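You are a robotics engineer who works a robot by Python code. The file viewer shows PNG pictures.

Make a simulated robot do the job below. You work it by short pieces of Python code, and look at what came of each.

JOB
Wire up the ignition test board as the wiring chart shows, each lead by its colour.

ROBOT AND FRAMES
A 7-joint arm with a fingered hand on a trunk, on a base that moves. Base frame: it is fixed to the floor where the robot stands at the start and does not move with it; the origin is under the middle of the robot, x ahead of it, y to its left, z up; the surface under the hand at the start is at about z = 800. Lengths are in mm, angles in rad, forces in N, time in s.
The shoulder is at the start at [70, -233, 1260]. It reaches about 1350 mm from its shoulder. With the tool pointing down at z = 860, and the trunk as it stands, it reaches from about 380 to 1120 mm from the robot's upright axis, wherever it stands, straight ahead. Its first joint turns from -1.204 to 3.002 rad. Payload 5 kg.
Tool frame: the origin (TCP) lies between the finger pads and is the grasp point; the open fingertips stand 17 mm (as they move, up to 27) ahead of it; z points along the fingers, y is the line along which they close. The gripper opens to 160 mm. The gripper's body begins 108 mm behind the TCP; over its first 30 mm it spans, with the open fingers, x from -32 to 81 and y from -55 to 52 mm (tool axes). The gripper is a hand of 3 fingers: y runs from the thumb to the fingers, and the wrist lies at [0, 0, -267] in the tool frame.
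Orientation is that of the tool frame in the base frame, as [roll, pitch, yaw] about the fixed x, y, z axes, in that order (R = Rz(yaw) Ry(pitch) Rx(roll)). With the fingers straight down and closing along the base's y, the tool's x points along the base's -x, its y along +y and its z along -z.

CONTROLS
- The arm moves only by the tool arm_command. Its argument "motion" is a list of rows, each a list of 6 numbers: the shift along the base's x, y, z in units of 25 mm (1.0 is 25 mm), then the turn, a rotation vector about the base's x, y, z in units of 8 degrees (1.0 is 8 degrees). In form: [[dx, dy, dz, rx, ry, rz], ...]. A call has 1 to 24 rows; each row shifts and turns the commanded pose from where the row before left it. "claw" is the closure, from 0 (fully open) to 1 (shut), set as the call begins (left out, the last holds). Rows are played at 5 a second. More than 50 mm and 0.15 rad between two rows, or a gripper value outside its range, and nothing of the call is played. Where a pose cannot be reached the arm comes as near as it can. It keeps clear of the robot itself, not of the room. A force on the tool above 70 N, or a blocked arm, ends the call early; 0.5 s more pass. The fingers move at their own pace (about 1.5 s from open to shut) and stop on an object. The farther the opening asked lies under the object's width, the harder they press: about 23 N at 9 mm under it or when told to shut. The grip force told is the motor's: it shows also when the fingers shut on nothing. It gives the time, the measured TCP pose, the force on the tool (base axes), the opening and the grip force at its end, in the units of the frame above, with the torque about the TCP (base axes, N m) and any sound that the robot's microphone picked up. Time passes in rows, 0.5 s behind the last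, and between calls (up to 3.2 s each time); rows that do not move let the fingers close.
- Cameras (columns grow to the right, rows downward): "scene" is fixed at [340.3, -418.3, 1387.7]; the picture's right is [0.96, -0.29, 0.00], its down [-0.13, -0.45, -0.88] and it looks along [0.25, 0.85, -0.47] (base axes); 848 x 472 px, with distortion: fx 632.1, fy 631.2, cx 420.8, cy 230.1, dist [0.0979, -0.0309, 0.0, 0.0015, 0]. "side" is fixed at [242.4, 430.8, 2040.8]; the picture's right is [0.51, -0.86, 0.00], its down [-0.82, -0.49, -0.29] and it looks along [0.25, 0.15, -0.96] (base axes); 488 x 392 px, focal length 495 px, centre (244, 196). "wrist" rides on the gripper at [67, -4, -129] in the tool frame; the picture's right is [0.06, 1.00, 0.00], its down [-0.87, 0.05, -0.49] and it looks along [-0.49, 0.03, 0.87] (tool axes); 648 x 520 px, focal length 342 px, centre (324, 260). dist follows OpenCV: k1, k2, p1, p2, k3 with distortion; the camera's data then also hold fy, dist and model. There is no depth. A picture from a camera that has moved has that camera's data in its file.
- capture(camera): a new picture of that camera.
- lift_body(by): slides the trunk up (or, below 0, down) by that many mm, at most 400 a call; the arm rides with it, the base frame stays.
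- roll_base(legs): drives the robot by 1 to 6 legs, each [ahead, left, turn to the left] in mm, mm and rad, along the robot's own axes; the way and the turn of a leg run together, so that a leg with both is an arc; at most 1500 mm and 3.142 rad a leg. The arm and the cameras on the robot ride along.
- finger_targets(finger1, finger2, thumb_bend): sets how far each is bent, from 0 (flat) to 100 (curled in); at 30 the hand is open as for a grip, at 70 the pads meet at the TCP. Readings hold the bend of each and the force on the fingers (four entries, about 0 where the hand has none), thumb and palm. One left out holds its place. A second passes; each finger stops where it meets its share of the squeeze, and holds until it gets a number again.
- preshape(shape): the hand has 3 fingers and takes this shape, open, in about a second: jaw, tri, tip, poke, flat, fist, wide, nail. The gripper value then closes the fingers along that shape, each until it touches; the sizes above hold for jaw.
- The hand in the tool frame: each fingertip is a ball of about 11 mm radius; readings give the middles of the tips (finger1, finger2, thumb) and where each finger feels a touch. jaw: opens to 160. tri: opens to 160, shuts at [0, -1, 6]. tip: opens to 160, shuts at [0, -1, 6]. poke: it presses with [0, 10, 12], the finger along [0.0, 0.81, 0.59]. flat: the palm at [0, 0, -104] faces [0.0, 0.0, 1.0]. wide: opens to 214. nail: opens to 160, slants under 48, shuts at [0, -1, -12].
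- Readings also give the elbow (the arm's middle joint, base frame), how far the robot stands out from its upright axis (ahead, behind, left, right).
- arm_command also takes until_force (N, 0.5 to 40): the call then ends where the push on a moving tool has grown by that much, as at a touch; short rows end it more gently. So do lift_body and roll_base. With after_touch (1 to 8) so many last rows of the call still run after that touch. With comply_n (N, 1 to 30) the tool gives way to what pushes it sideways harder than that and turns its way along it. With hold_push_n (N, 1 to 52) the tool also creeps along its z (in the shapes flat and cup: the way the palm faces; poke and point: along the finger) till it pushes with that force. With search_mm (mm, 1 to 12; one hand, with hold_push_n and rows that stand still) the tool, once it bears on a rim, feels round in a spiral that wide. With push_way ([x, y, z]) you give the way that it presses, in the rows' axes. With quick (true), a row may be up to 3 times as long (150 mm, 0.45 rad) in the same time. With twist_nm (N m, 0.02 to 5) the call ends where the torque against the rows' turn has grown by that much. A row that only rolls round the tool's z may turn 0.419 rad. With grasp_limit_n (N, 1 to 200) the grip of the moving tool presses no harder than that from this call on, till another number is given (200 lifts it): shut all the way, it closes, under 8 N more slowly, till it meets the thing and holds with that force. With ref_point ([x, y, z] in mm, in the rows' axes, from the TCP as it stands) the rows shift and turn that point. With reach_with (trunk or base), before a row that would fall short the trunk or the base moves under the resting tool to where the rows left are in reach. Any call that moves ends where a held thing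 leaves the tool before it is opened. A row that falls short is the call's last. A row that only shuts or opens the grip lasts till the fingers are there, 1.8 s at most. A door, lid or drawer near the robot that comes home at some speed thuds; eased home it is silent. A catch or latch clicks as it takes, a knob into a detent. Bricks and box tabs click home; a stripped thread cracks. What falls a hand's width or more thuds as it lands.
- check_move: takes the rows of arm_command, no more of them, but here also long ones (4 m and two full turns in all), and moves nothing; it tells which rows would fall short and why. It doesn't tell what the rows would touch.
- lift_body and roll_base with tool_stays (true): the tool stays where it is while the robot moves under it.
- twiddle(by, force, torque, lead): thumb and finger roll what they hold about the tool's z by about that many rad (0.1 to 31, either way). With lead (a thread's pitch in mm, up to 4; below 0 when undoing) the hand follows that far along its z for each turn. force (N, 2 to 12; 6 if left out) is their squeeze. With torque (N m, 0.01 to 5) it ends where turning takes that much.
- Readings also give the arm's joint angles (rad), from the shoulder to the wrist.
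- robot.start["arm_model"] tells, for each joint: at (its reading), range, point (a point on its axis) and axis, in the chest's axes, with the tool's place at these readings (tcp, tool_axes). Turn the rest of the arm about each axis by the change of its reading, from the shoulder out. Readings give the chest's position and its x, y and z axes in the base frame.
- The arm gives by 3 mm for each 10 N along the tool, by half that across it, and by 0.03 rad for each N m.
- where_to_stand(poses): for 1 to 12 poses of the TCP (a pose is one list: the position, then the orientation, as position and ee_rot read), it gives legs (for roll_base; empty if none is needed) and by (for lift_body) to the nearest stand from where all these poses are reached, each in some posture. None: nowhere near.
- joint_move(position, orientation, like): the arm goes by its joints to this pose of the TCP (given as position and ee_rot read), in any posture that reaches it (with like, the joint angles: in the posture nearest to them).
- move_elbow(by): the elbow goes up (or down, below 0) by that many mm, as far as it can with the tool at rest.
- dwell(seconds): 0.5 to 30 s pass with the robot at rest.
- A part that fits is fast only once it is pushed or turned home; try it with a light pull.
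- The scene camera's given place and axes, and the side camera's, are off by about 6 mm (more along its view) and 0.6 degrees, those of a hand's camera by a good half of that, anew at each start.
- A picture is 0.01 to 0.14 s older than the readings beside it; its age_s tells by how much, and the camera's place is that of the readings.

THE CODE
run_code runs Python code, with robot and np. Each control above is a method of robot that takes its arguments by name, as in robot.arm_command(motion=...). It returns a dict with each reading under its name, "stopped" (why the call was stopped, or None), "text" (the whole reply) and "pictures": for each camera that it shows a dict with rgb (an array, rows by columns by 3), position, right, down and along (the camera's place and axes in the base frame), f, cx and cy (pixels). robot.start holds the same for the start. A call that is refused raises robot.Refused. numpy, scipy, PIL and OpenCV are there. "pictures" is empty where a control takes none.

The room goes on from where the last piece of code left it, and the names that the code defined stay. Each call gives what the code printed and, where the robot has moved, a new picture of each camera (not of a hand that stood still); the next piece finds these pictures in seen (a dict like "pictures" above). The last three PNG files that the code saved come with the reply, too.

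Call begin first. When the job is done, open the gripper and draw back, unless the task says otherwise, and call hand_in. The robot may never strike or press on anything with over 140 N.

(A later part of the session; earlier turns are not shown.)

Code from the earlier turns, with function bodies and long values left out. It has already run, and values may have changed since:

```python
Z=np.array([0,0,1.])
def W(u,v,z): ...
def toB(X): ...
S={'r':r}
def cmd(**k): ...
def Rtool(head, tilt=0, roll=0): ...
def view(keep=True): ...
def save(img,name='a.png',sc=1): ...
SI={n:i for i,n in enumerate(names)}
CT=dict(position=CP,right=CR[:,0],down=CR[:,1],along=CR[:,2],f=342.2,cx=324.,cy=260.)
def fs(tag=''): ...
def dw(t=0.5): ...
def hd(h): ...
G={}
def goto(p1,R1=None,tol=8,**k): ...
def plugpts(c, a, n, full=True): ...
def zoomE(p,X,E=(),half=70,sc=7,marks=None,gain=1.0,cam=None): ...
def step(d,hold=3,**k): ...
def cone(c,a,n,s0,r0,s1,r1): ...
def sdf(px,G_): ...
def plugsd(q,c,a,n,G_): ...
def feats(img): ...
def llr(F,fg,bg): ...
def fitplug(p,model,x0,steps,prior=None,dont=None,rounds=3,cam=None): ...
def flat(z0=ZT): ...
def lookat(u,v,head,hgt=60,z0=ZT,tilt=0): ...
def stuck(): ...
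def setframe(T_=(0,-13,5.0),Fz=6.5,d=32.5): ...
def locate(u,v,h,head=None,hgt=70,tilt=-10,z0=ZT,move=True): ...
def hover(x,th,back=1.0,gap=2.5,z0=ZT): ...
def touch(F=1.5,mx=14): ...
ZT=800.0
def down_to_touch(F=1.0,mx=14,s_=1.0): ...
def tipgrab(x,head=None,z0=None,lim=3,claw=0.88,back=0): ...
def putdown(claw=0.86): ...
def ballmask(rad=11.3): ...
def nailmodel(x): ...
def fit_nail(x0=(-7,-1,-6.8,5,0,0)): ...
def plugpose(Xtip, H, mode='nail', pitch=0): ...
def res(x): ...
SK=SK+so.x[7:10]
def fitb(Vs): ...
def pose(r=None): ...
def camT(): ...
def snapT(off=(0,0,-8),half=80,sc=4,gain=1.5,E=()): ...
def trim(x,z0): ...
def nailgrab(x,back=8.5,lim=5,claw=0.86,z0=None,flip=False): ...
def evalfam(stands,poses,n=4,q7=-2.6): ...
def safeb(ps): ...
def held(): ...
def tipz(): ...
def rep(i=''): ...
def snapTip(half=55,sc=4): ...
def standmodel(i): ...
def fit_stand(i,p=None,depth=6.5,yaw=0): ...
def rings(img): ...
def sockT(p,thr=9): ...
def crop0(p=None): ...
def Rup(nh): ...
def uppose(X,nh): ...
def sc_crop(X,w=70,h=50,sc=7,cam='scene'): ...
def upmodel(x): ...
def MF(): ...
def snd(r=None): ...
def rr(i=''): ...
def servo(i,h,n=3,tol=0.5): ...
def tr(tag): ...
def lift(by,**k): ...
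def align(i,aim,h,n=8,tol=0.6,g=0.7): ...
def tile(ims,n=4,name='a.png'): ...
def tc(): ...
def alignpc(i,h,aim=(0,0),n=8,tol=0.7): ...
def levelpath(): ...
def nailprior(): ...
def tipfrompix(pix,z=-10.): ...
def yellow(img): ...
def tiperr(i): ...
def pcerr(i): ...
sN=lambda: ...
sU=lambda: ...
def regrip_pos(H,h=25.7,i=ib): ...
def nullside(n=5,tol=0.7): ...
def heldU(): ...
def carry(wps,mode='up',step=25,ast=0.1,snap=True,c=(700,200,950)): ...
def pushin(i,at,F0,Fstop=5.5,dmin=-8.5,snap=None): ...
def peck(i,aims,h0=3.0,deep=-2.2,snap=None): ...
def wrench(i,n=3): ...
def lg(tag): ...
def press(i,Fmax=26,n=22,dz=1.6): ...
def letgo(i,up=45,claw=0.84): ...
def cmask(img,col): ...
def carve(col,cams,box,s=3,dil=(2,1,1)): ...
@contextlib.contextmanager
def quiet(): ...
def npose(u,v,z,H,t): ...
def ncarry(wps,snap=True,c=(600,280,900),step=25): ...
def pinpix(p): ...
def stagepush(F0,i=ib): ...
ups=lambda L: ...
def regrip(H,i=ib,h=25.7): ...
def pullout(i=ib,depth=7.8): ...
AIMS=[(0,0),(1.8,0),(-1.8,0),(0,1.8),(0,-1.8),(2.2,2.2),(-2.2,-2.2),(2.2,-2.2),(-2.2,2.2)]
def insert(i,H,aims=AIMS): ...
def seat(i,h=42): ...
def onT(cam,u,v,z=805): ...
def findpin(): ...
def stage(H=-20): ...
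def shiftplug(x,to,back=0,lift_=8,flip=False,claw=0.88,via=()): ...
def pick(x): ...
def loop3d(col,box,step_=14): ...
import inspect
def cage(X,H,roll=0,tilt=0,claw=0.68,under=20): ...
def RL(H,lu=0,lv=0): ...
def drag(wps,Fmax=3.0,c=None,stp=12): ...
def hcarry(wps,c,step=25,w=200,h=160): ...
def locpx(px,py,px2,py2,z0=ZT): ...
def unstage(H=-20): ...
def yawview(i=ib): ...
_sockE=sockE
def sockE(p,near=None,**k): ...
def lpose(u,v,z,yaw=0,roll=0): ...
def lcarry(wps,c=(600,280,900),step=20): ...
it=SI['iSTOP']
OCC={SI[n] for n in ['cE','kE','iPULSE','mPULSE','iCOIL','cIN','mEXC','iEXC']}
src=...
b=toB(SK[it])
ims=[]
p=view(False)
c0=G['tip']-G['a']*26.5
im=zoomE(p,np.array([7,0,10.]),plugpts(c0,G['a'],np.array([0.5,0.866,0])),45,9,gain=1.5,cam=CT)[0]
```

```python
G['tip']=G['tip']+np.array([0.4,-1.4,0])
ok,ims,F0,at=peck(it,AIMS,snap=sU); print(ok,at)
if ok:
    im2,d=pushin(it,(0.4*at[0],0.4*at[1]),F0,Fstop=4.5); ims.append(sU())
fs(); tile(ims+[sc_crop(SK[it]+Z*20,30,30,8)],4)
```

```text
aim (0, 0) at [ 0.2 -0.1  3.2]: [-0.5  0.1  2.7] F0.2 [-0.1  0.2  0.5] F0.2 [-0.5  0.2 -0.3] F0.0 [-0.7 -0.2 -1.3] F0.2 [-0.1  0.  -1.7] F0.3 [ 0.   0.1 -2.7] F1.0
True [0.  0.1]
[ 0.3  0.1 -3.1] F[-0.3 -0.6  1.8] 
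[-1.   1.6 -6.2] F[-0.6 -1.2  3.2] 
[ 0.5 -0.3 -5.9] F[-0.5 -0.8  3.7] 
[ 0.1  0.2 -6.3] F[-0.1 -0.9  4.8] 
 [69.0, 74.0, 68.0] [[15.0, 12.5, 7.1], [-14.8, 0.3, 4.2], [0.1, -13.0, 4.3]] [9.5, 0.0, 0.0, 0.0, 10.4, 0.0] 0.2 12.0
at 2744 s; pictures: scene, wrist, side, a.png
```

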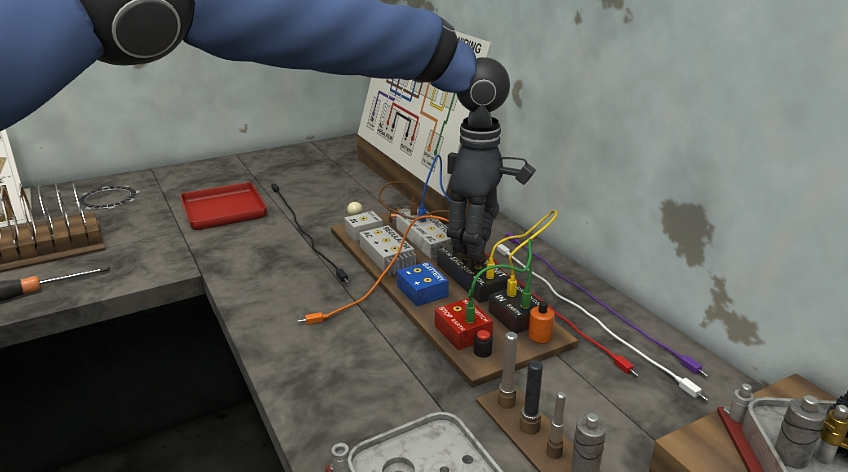

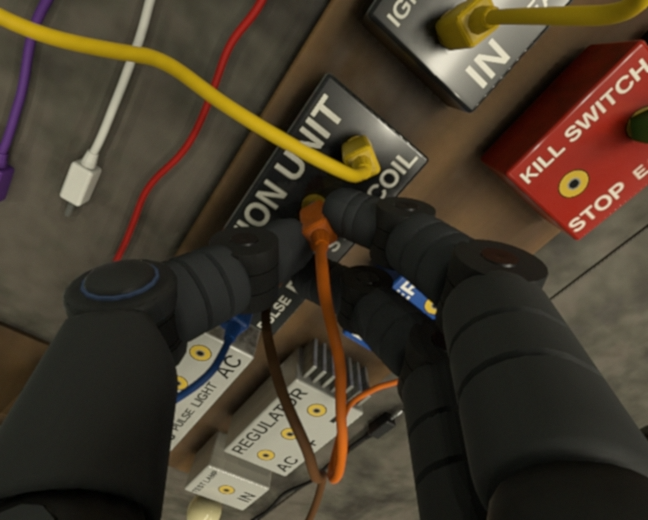

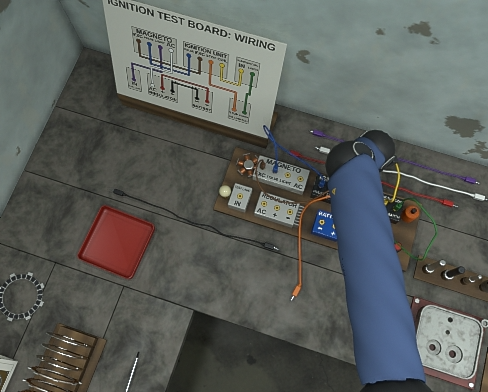

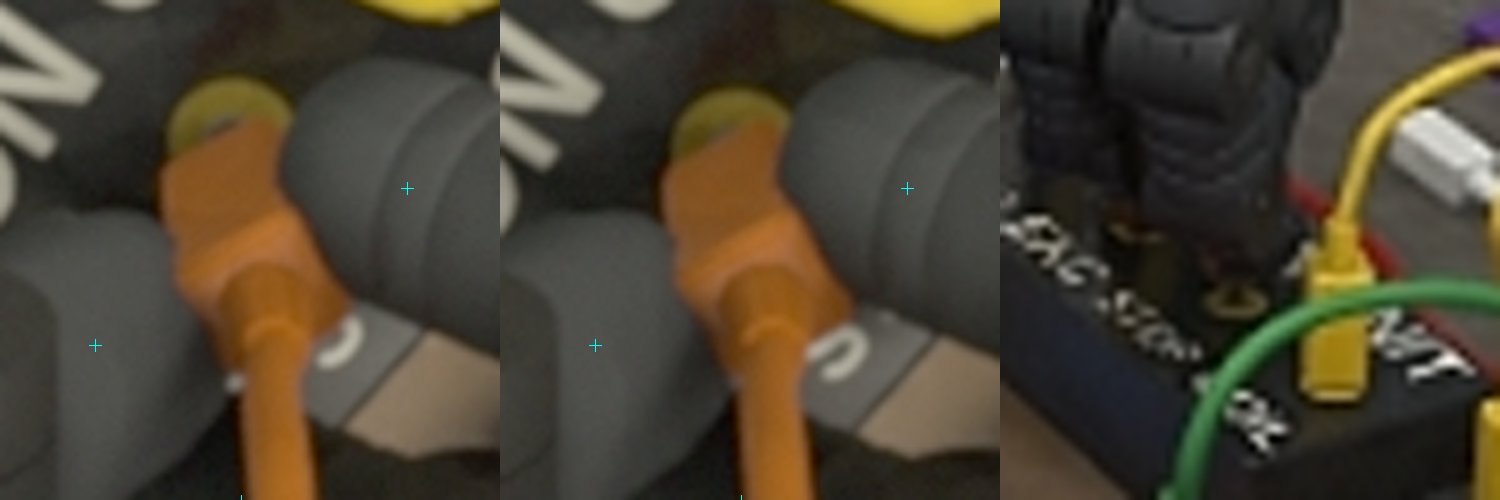

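```python
F,M,s_=wrench(it,2); print(toB(F),toB(M))
step(hd(10)*2.0,2); F,M,s_=wrench(it,2); print(toB(F),toB(M),toB(tiperr(it)[0])); ims=[sU()]
im2,d=pushin(it,(2.0,0.5),F0,Fstop=5.5); ims.append(sU()); F,M,s_=wrench(it,2); print(toB(F),toB(M)); fs()
tile(ims+[sc_crop(SK[it]+Z*20,30,30,8)],4)
```

```text
[-0.65 -0.73  4.1 ] [-25.42  -1.37 -26.88]
[-0.65 -0.84  1.25] [17.06 -6.92 -2.36] [ 1.39  0.4  -7.12]
[ 1.8  0.1 -7.2] F[-0.7 -1.   2. ] 
[ 1.9  0.6 -7.9] F[-1.2 -1.3  2.9] 
[ 1.7  0.8 -7.7] F[-0.5 -1.4  4.4] 
[ 1.7  0.3 -7.8] F[-0.4 -0.5  6. ] 
[-0.65 -0.23  5.96] [-17.34   4.83  -0.41]
 [69.0, 74.0, 68.0] [[15.0, 12.5, 7.1], [-14.8, 0.3, 4.2], [0.1, -13.0, 4.3]] [10.0, 0.1, 0.0, 0.1, 11.4, 0.1] 0.2 12.0
at 2751 s; pictures: scene, wrist, side, a.png
```

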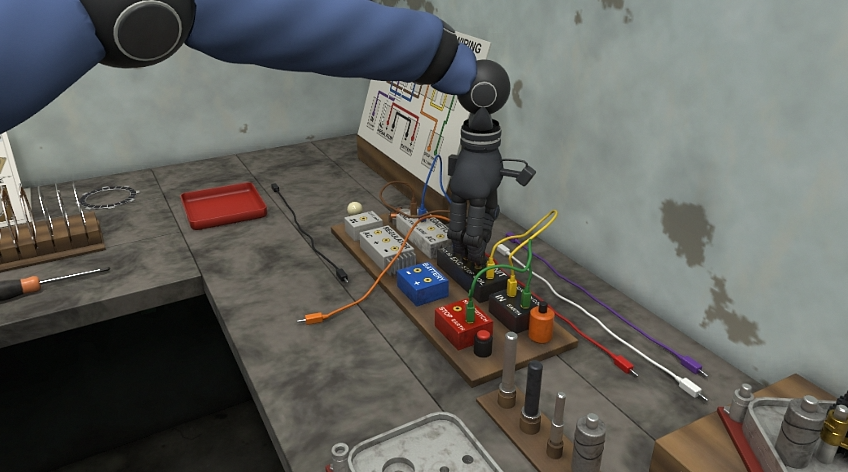

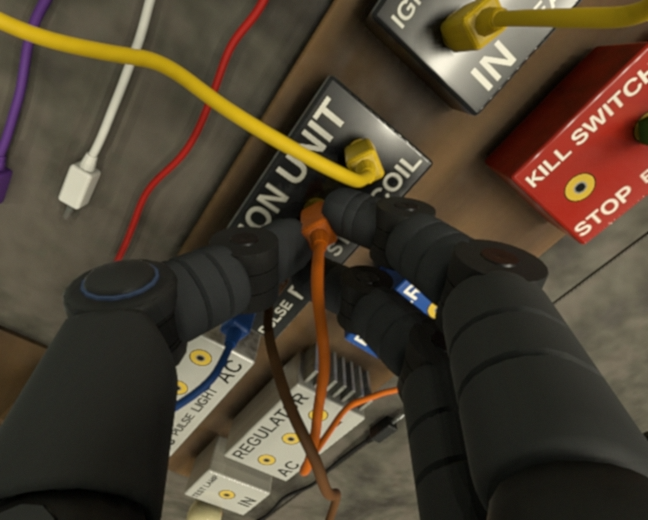

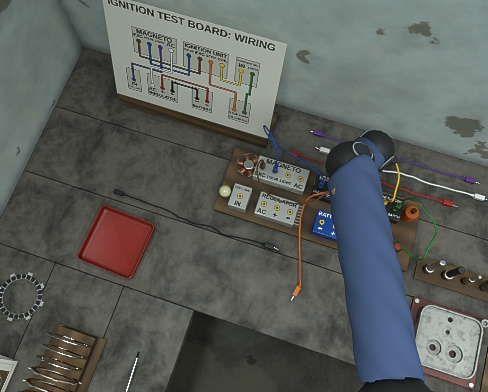

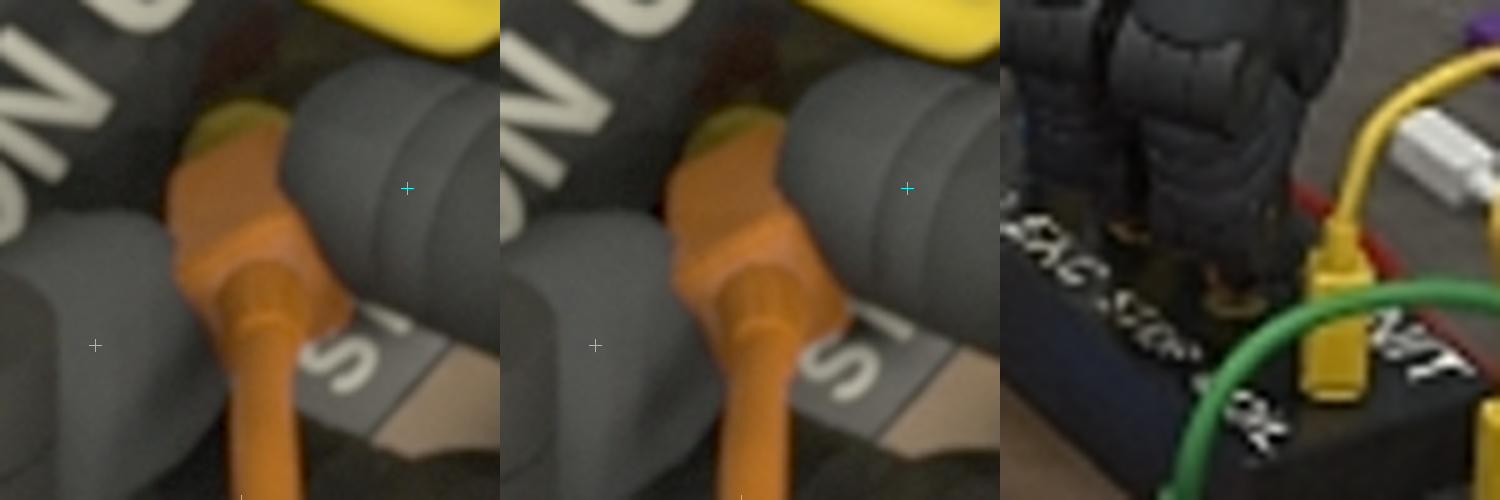

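```python
got,ims=seat(it); print(got)
if got: letgo(it,60); OCC.add(it)
ims.append(sc_crop(SK[it]+Z*15,45,45,6)); tile(ims,4)
```

```text
shut [71.0, 73.0, 70.0] [[14.5, 7.8, 6.2], [-14.9, 3.6, 5.1], [0.2, -9.0, 5.6]] [4.9, 0.0, 0.1, 0.0, 7.5, 0.0] 0.0 10.4
0 [-0.1  0.  41.3] [-0.5 -0.8  2.1] [-10.  22.  -8.] 6.7 7.9  []
1 [ 0.3  0.1 41. ] [-0.7 -0.8  5.3] [-18.   5.   8.] 7.9 8.8  []
2 [ 0.6 -0.3 40.6] [-0.3 -0.8  7.3] [-15.  23. -19.] 8.1 9.5  []
3 [ 1.  -0.3 40.1] [-0.4 -0.7  7.5] [-68.  18.   5.] 8.8 9.7  []
4 [ 1.5  0.3 39.6] [-0.5 -2.1 10.2] [-0. 29. -5.] 11.8 10.2  []
5 [ 3.5 -0.3 36.5] [-0.6 -1.4  7.1] [-53. -14.  16.] 10.5 9.8  ['heard: snap']
True
last [ 2.7 -0.1 34.8] [-0.1 -2.1 10.1] []
off [-0.4  0.2  0. ] []
at 2774 s; pictures: scene, wrist, side, a.png
```

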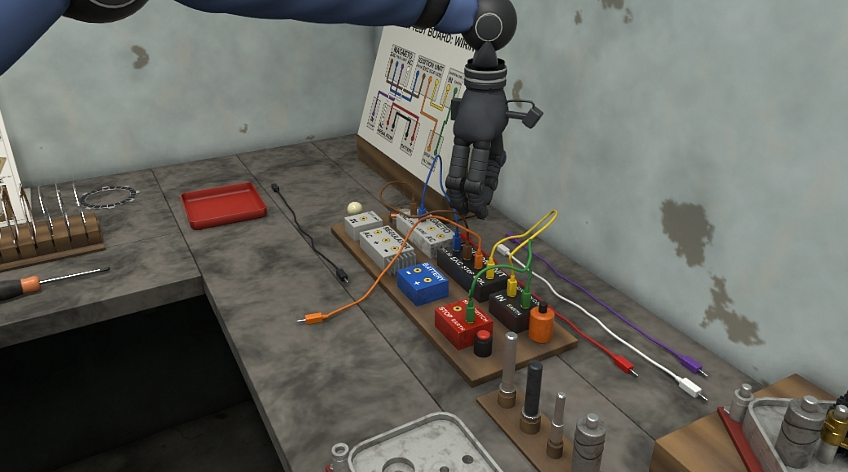

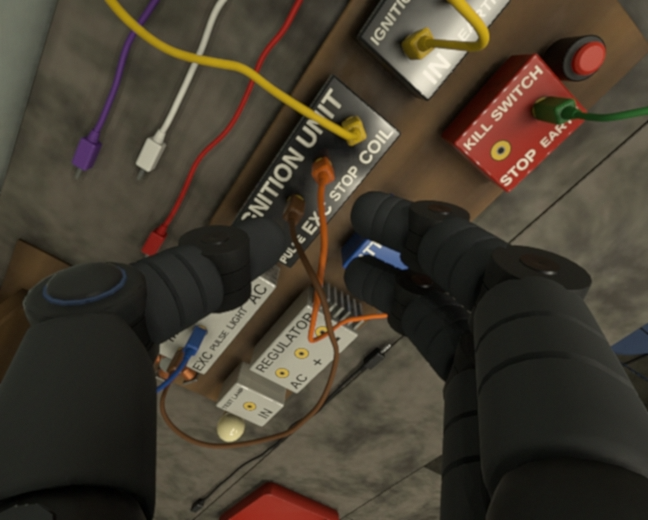

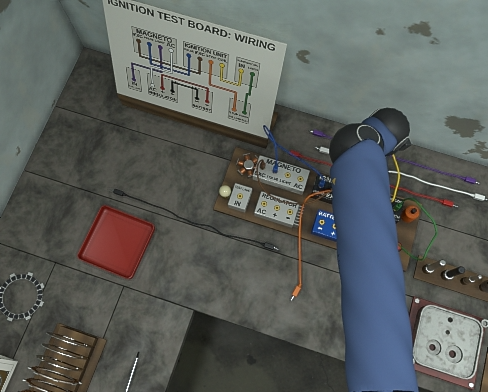

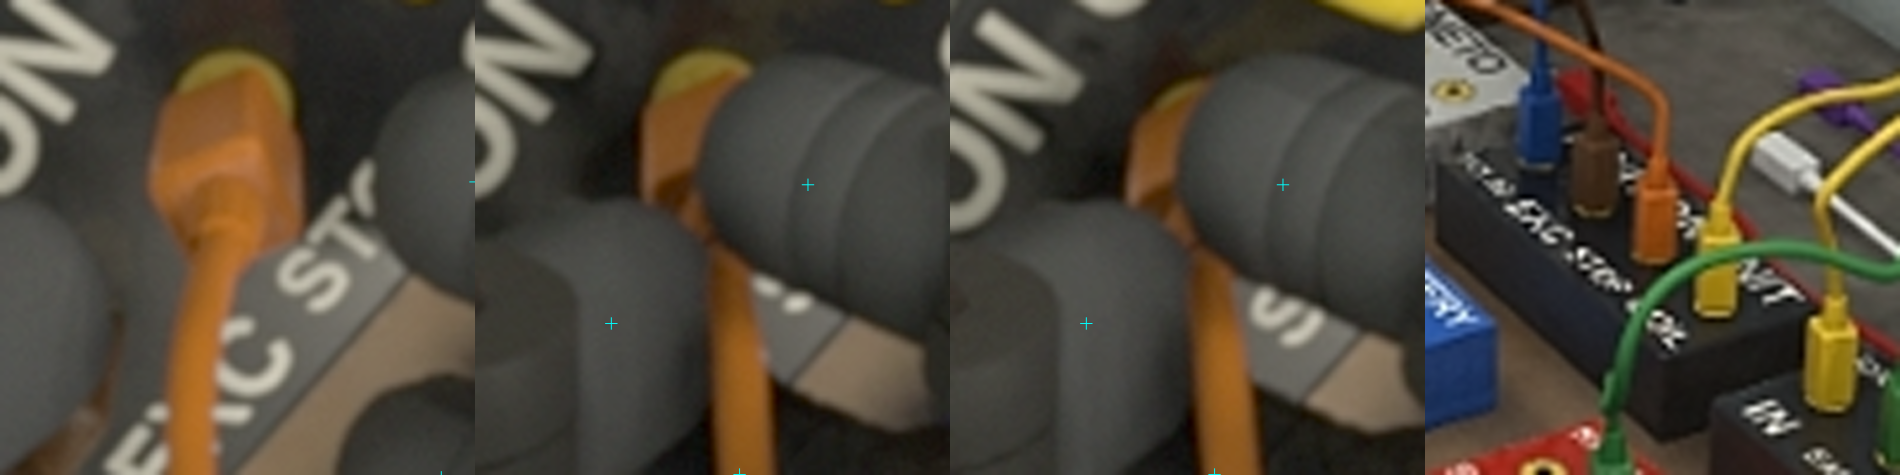

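```python
goto(W(690,230,1020),Rtool(-45,0)); cmd(motion=[[0]*6]*3,claw=0.5)
a=onT('scene',314,318);b=onT('scene',298,321); h=np.degrees(np.arctan2(*(b-a)[1::-1]))%360; print(a,h)
goto(*lookat(a[0],a[1]-15,h+180-27,65,ZT,-10)); save(view(False)['rgb'],'a.png',1.5)
```

```text
[490.95 306.56 805.  ] 169.02556830346612
at 2780 s; pictures: scene, wrist, side, a.png
```

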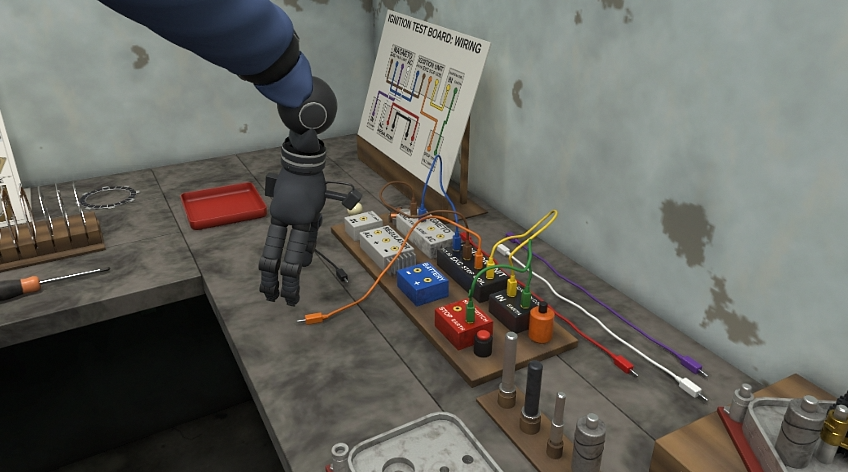

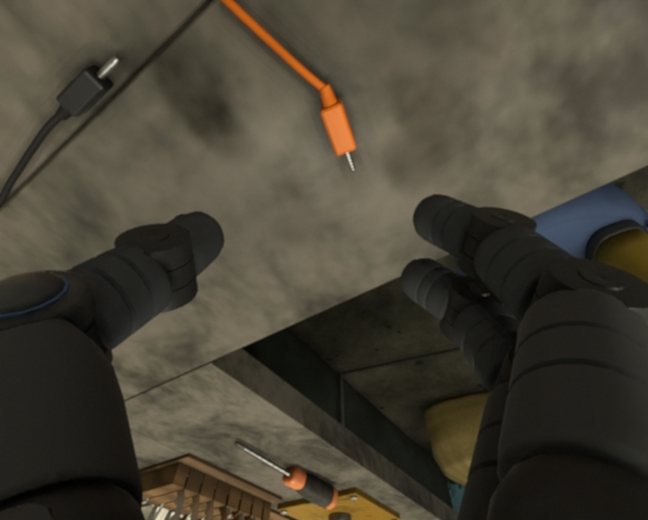

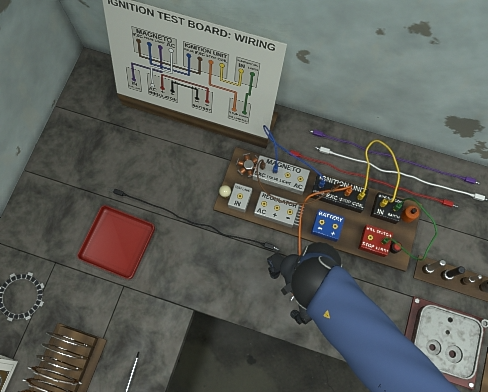

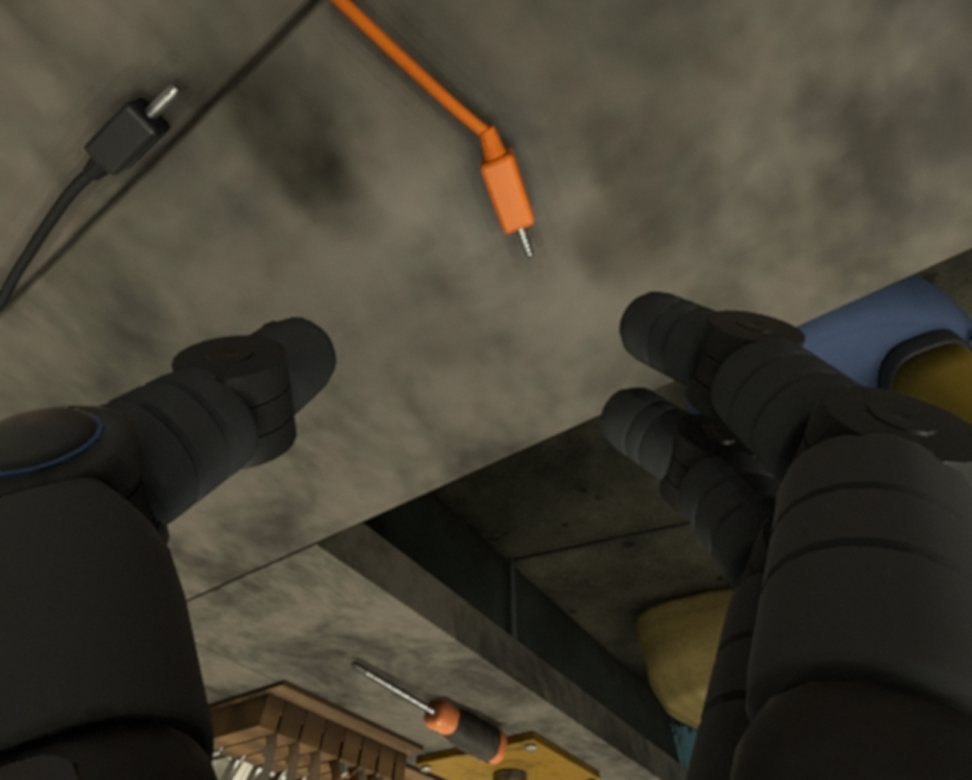

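```python
x,im=locpx(338,127,353,170)
ims=shiftplug(x,(450,260,197),back=-2,claw=0.9)
x,im2=locate(450,261,200,hgt=60); tile([im]+ims[-2:]+[im2],4)
```

```text
plug [483.55 286.83 166.78] 1.0 0.0
shifted True
plug [452.91 262.52 201.81] 1.0 0.01
at 2811 s; pictures: scene, wrist, side, a.png
```

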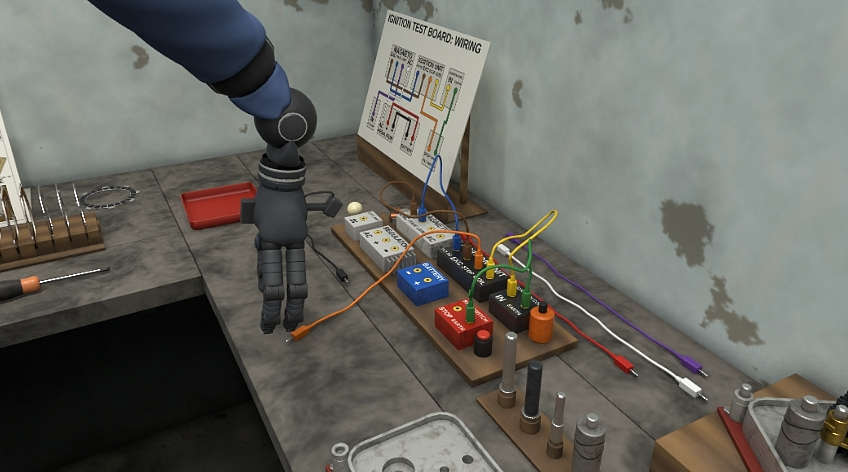

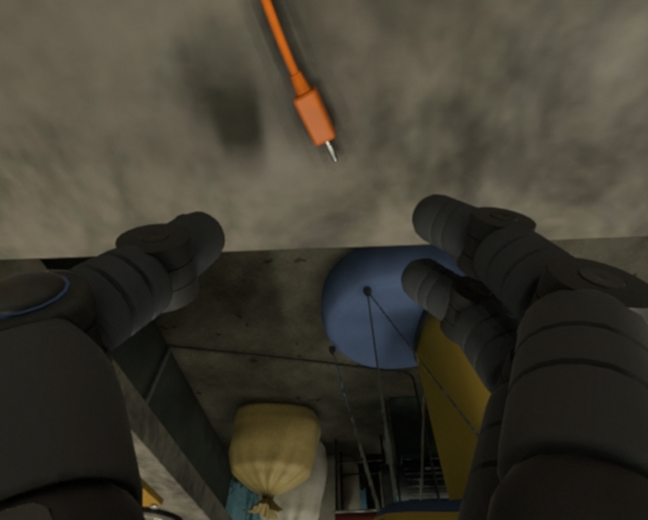

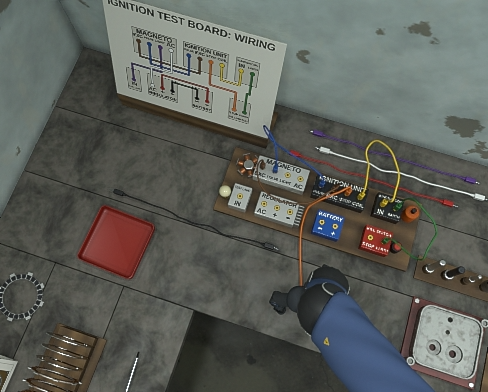

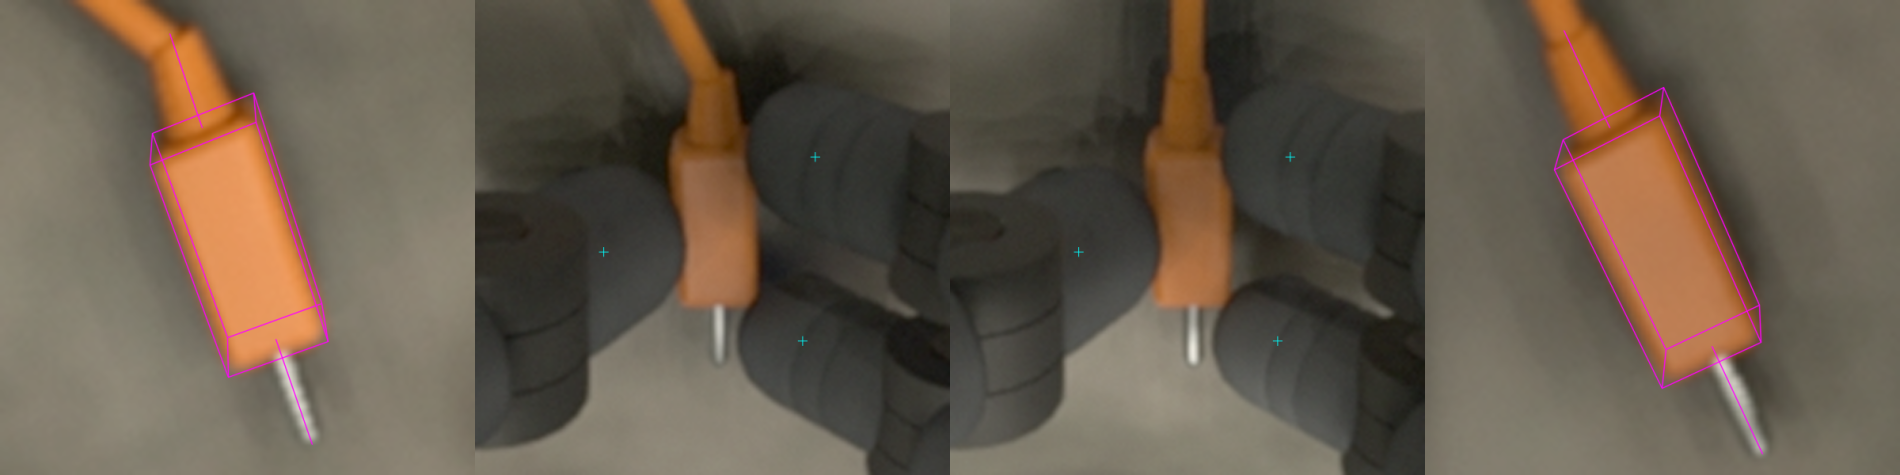

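```python
ims=pick(x)
im2=ncarry([(435,240,900,10,0),(440,220,950,0,45),(465,210,960,0,90)],c=(640,260,920))
im2+=lcarry([(540,220,920,0,-15),(600,245,885,0,-10),(631,260,859,0,0)],c=(640,260,920))[1::2]
im2.append(findpin()); tile(im2+ims[-1:],4)
```

```text
in hand [-9.12 -0.92 -7.18] [-35.55  -2.77  -7.92]
 [74.0, 73.0, 59.0] [[14.4, 12.3, -12.2], [-14.7, 13.6, -11.9], [-0.4, -15.9, -12.5]] [1.1, 2.4, 0.0, 0.0, 4.0, 0.1] 6.0 4.5
pin [301.75 330.3 ] 21.25 pitch 4.0 [-36.8   -4.32  -9.71]
at 2845 s; pictures: scene, wrist, side, a.png
```

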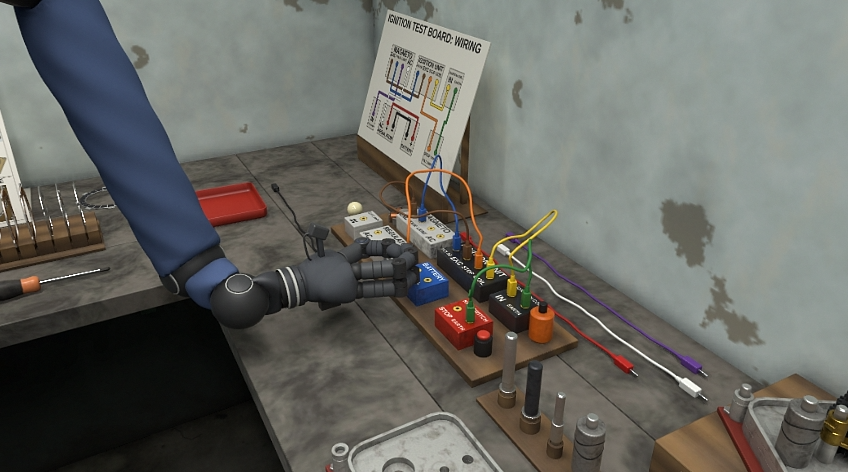

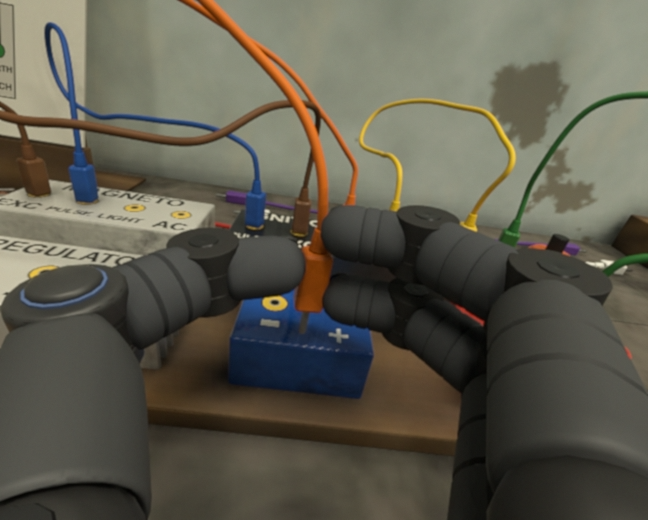

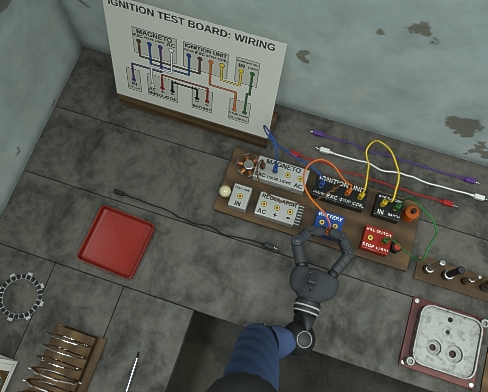

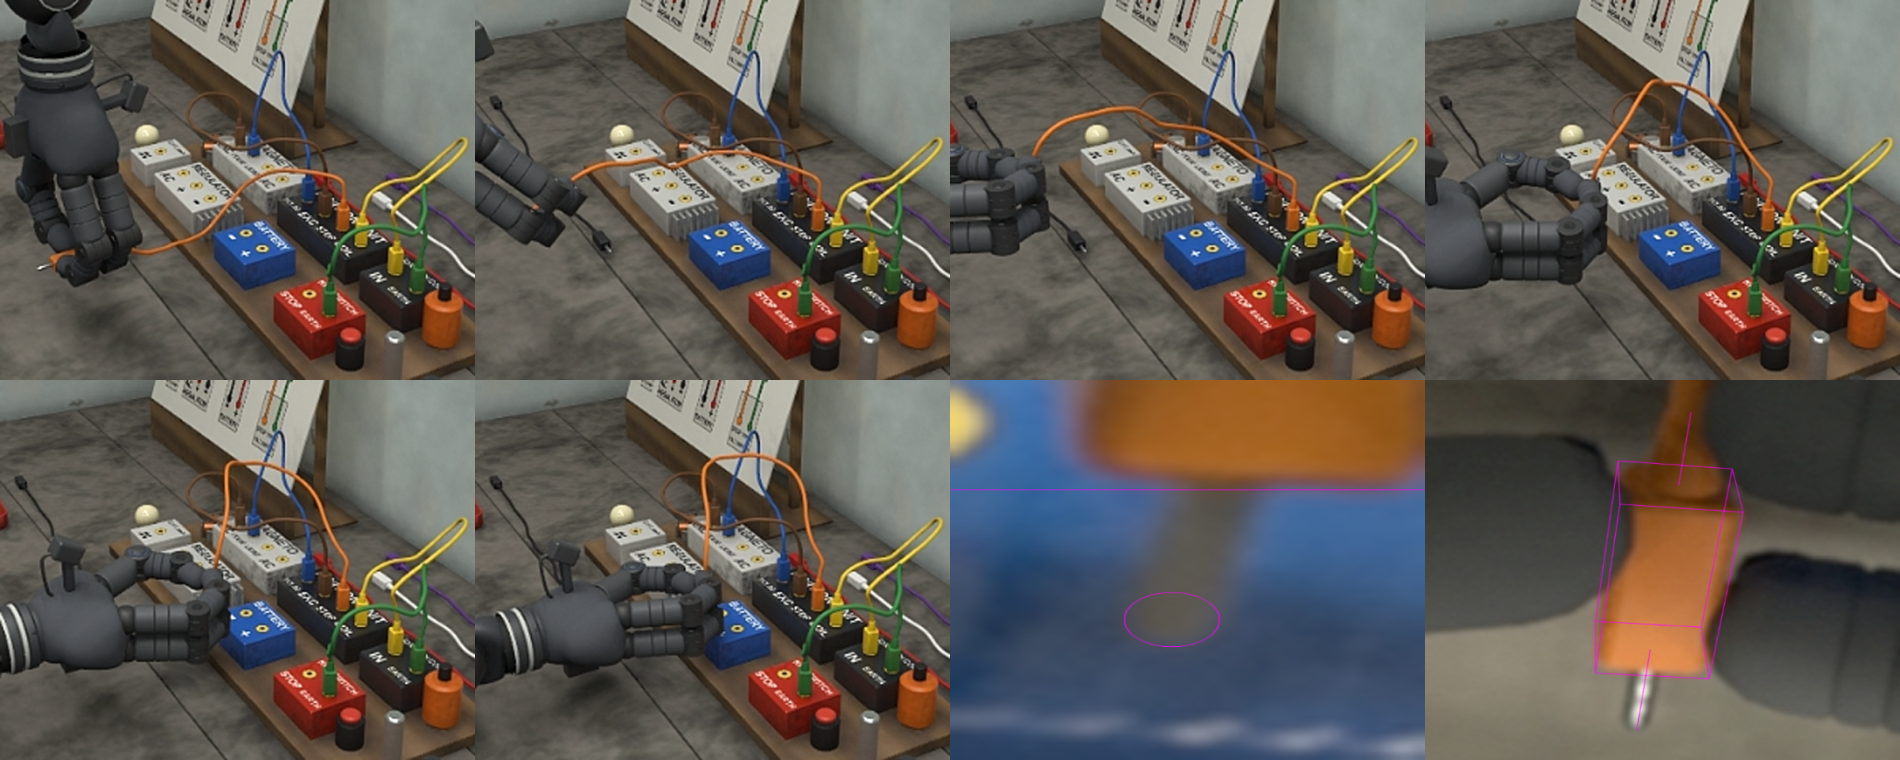

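```python
ims=stage(-113); tile(ims[:3]+[yawview()],4)
```

```text
aim (0, 0) at [-0.   0.1  2.2]: [-1.7  0.7  3. ] F0.1 [-1.4  0.8  2.6] F0.4 [-1.5  0.9  2.6] F0.2 [ 1.1 -0.1 -0.3] F0.1 [-0.1 -0.1 -0.6] F0.5 [ 1.2 -0.6 -2.1] F0.1 [ 1.2 -0.6 -2.1] F0.1 [ 1.2 -0.1 -3.8] F0.8
True [ 1.2 -0.1]
[ 2.3 -0.1 -5.5] F[0.7 1.3 1.3] 
[-0.1  0.2 -5.2] F[1.6 0.6 2.5] 
[-1.3 -0.1 -5.2] F[1.5 1.  3.6] 
[-1.   0.2 -6.9] F[0.8 0.3 3.1] 
[-1.3  0.1 -7.3] F[1.2 1.2 3.2] 
[-0.4  0.1 -8.8] F[1.1 1.2 3.8] 
[-1.6  0.7 -9.8] F[1.6 0.4 6. ]
at 2879 s; pictures: scene, wrist, side, a.png
```

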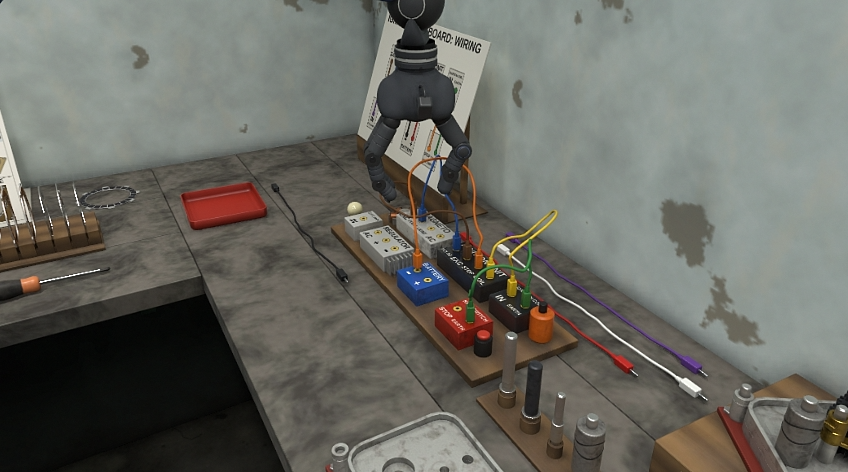

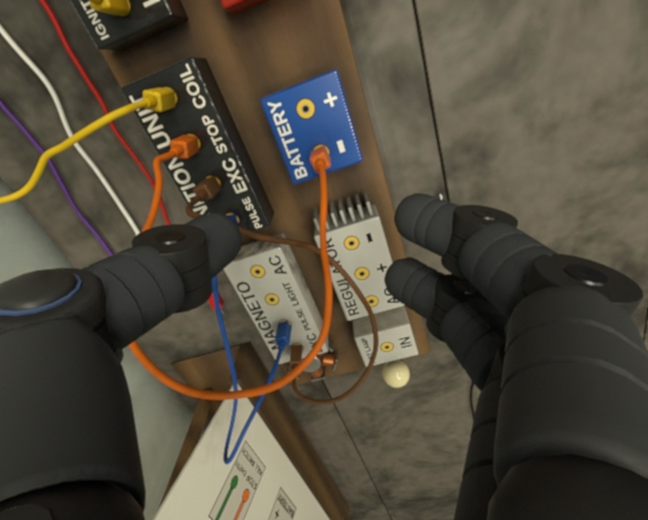

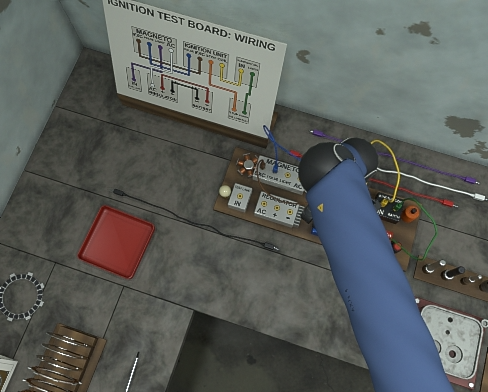

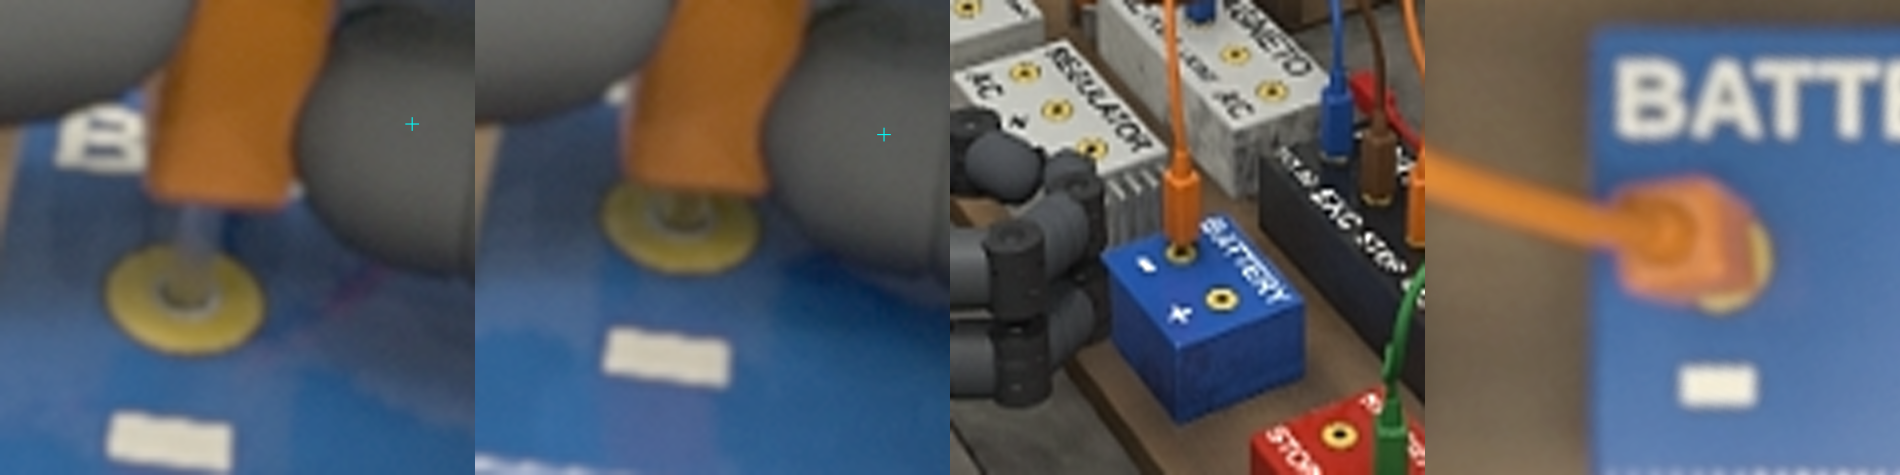

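```python
ims=regrip(-112); ims+=pullout()
it=SI['kSTOP']
ims+=carry([(660,272,885,-112),(658,200,895,-112),(660,158,885,-110)],c=(700,220,920),step=15); print(MF()); fs()
tile(ims+[sU()],5)
```

```text
pinch [69.0, 74.0, 69.0] [[15.1, 12.5, 6.9], [-15.2, 0.0, 4.3], [-0.3, -12.5, 4.0]] [7.0, 0.0, 0.1, 0.0, 8.9, 0.0] 0.7 11.5
[ 0.28 -0.23  0.04] [[11.2, 5.9, 6.6], None, [2.6, -5.2, 3.9]]
side 3 [-0.19  0.1   0.66]
tip [ 7.96 -0.2  38.5 ]
['25.4 F-2.5 ', '28.3 F-2.5 ', '31.6 F-0.4 ', '32.1 F0.2 ', '35.6 F-0.1 ', '36.6 F-0.9 ']
out [69.0, 73.0, 69.0] [[15.1, 12.5, 6.9], [-15.2, 0.0, 4.3], [-0.3, -12.2, 4.2]] [7.6, 0.0, 0.1, 0.0, 9.1, 0.0] 0.4 12.4
pose error (np.float64(4.083868624857792), np.float64(0.2088227117075134))
[ 0.31  0.03 -0.5 ]
 [69.0, 73.0, 69.0] [[15.1, 12.5, 6.9], [-15.2, 0.0, 4.3], [-0.3, -12.2, 4.2]] [7.6, 0.0, 0.1, 0.0, 9.1, 0.1] 0.4 12.2
at 2905 s; pictures: scene, wrist, side, a.png
```

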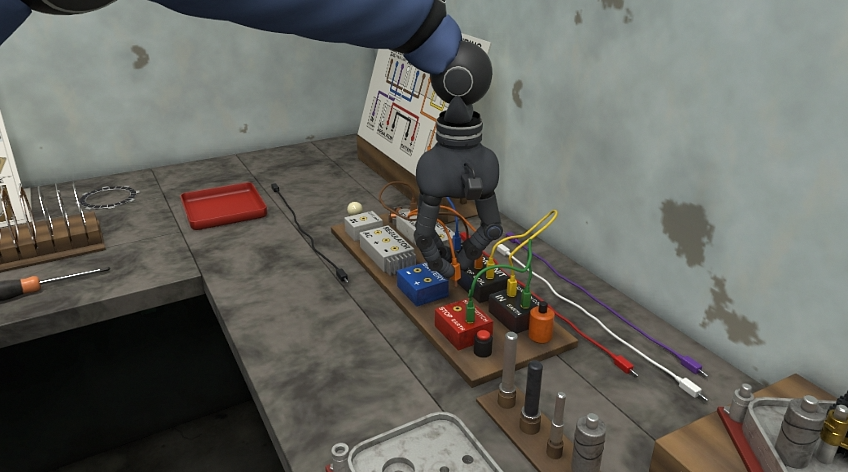

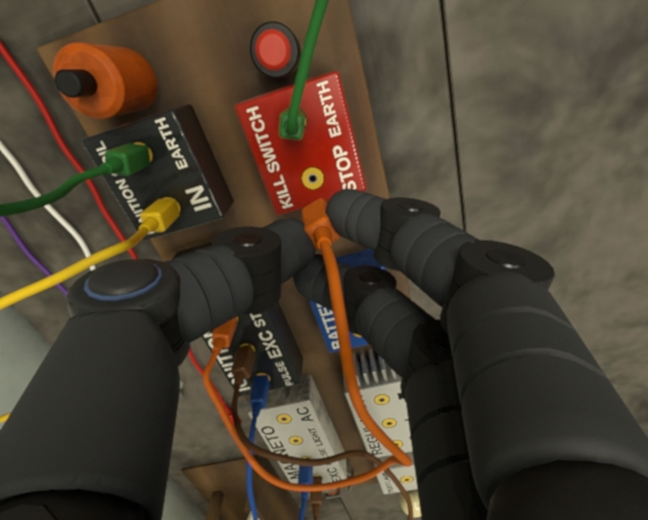

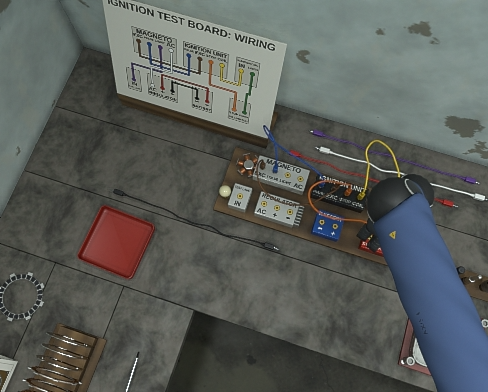

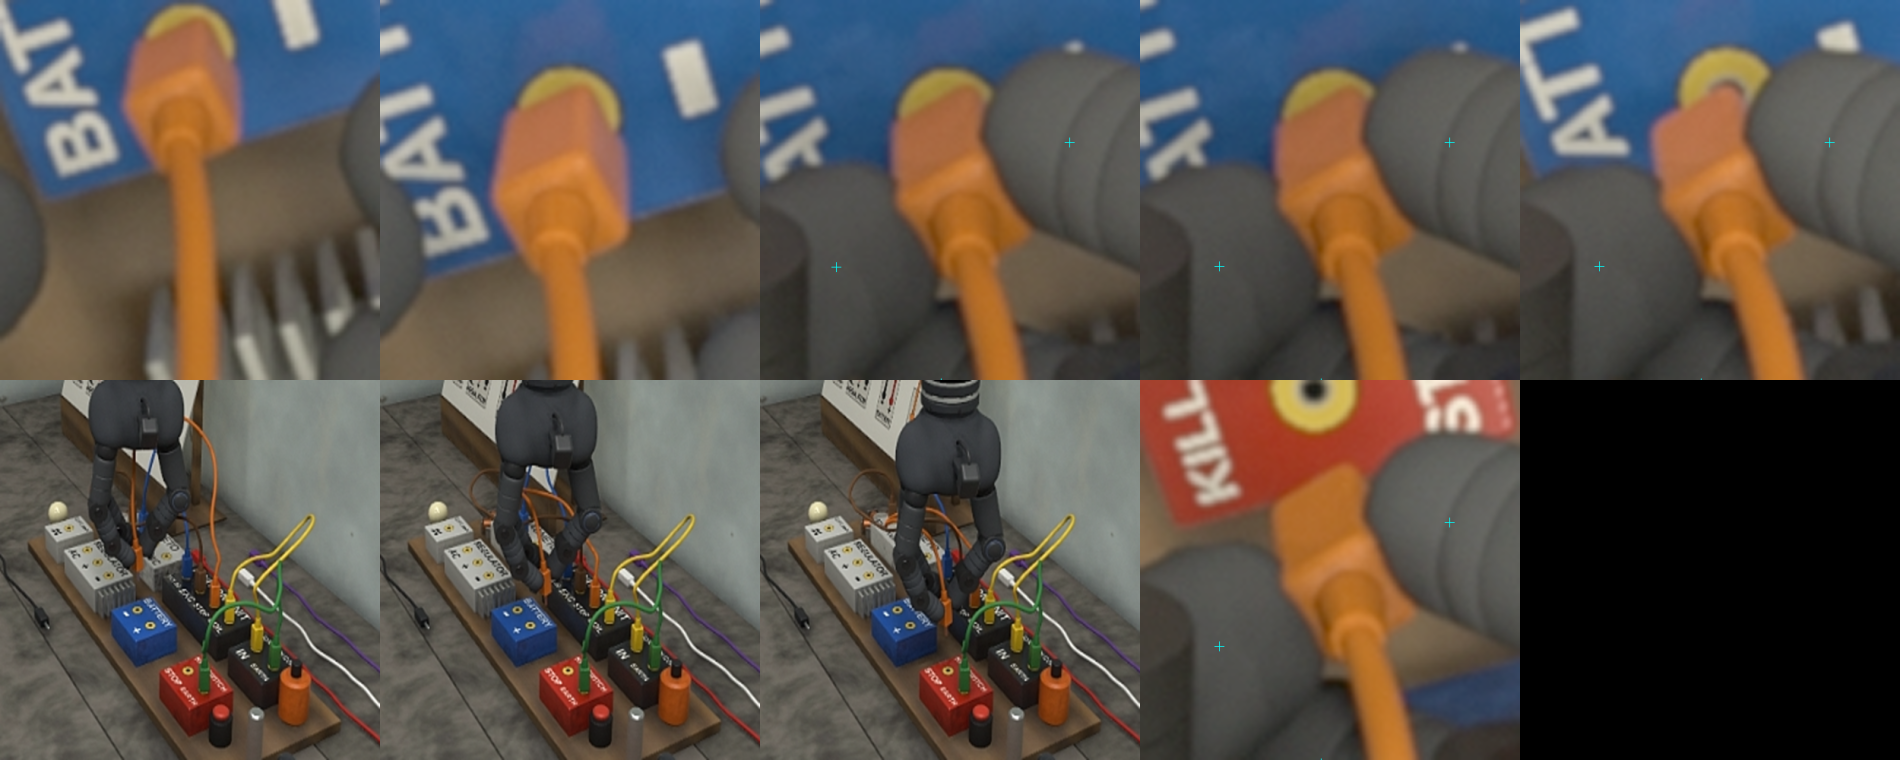

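```python
ok,ims=insert(it,-108)
if ok:
    got,im2=seat(it); print(got); ims+=im2
    if got: letgo(it,60); OCC.add(it)
ims.append(sc_crop(SK[it]+Z*15,45,45,6)); tile(ims,4)
```

```text
aim (0, 0) at [-0.3 -0.4  2.6]: [-0.3 -0.4  2.7] F0.1 [-0.3 -0.1  1.3] F0.6 [-0.3  0.1  0.3] F-0.1 [-0.2 -0.3 -1. ] F0.6 [-0.4 -0.5 -1.9] F1.1 [-0.3 -1.  -2.3] F1.7
True [-0.28 -0.99]
[ 0.  -0.7 -2.4] F[-1.  -0.2  2.8] 
[ 0.1  0.9 -4.4] F[-1.2  0.1  3.4] 
[ 0.4  0.4 -6.3] F[-0.8 -0.2  3.5] 
[ 0.2 -0.1 -6.8] F[-0.7 -0.   2.9] 
[-0.2 -0.3 -6.6] F[ 0.6 -0.2  4.8] 
shut [70.0, 73.0, 70.0] [[15.6, 8.8, 7.8], [-14.6, 3.4, 4.5], [0.6, -9.1, 4.0]] [5.2, 0.1, 0.0, 0.1, 6.8, 0.1] 0.1 10.0
0 [ 0.6 -0.4 40.9] [-0.4 -0.6 -0.1] [31. 13. -4.] 5.2 6.8  []
1 [ 0.6 -1.5 40.4] [-0.7 -0.2  3.3] [14. 32.  9.] 6.1 7.6  []
2 [ 1.5 -1.5 39.6] [-1.5 -0.5  4.4] [ -1.   3. -17.] 8.1 8.2  []
3 [ 1.1 -1.6 39.2] [-1.2 -0.1  7. ] [-30.  17.   2.] 8.3 8.8  []
4 [ 1.2 -1.5 39. ] [-1.3 -0.9  7.6] [-1. 30. -9.] 9.2 8.9  []
5 [ 1.5 -1.  37.8] [-1.8 -0.9  8.9] [ 4. 22. 14.] 10.3 9.2  []
6 [ 1.6 -1.2 35.1] [-1.3 -1.   7.3] [41. 41. -4.] 10.2 9.5  []
7 [ 2.3 -1.3 33.7] [-2.1 -1.1  8. ] [25. 36. 10.] 11.4 9.1  ['heard: snap']
True
last [ 2.3 -1.4 32.7] [-2.2 -1.2 11.8] []
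off [-0.1 -0.7 -0.3] []
at 2944 s; pictures: scene, wrist, side, a.png
```

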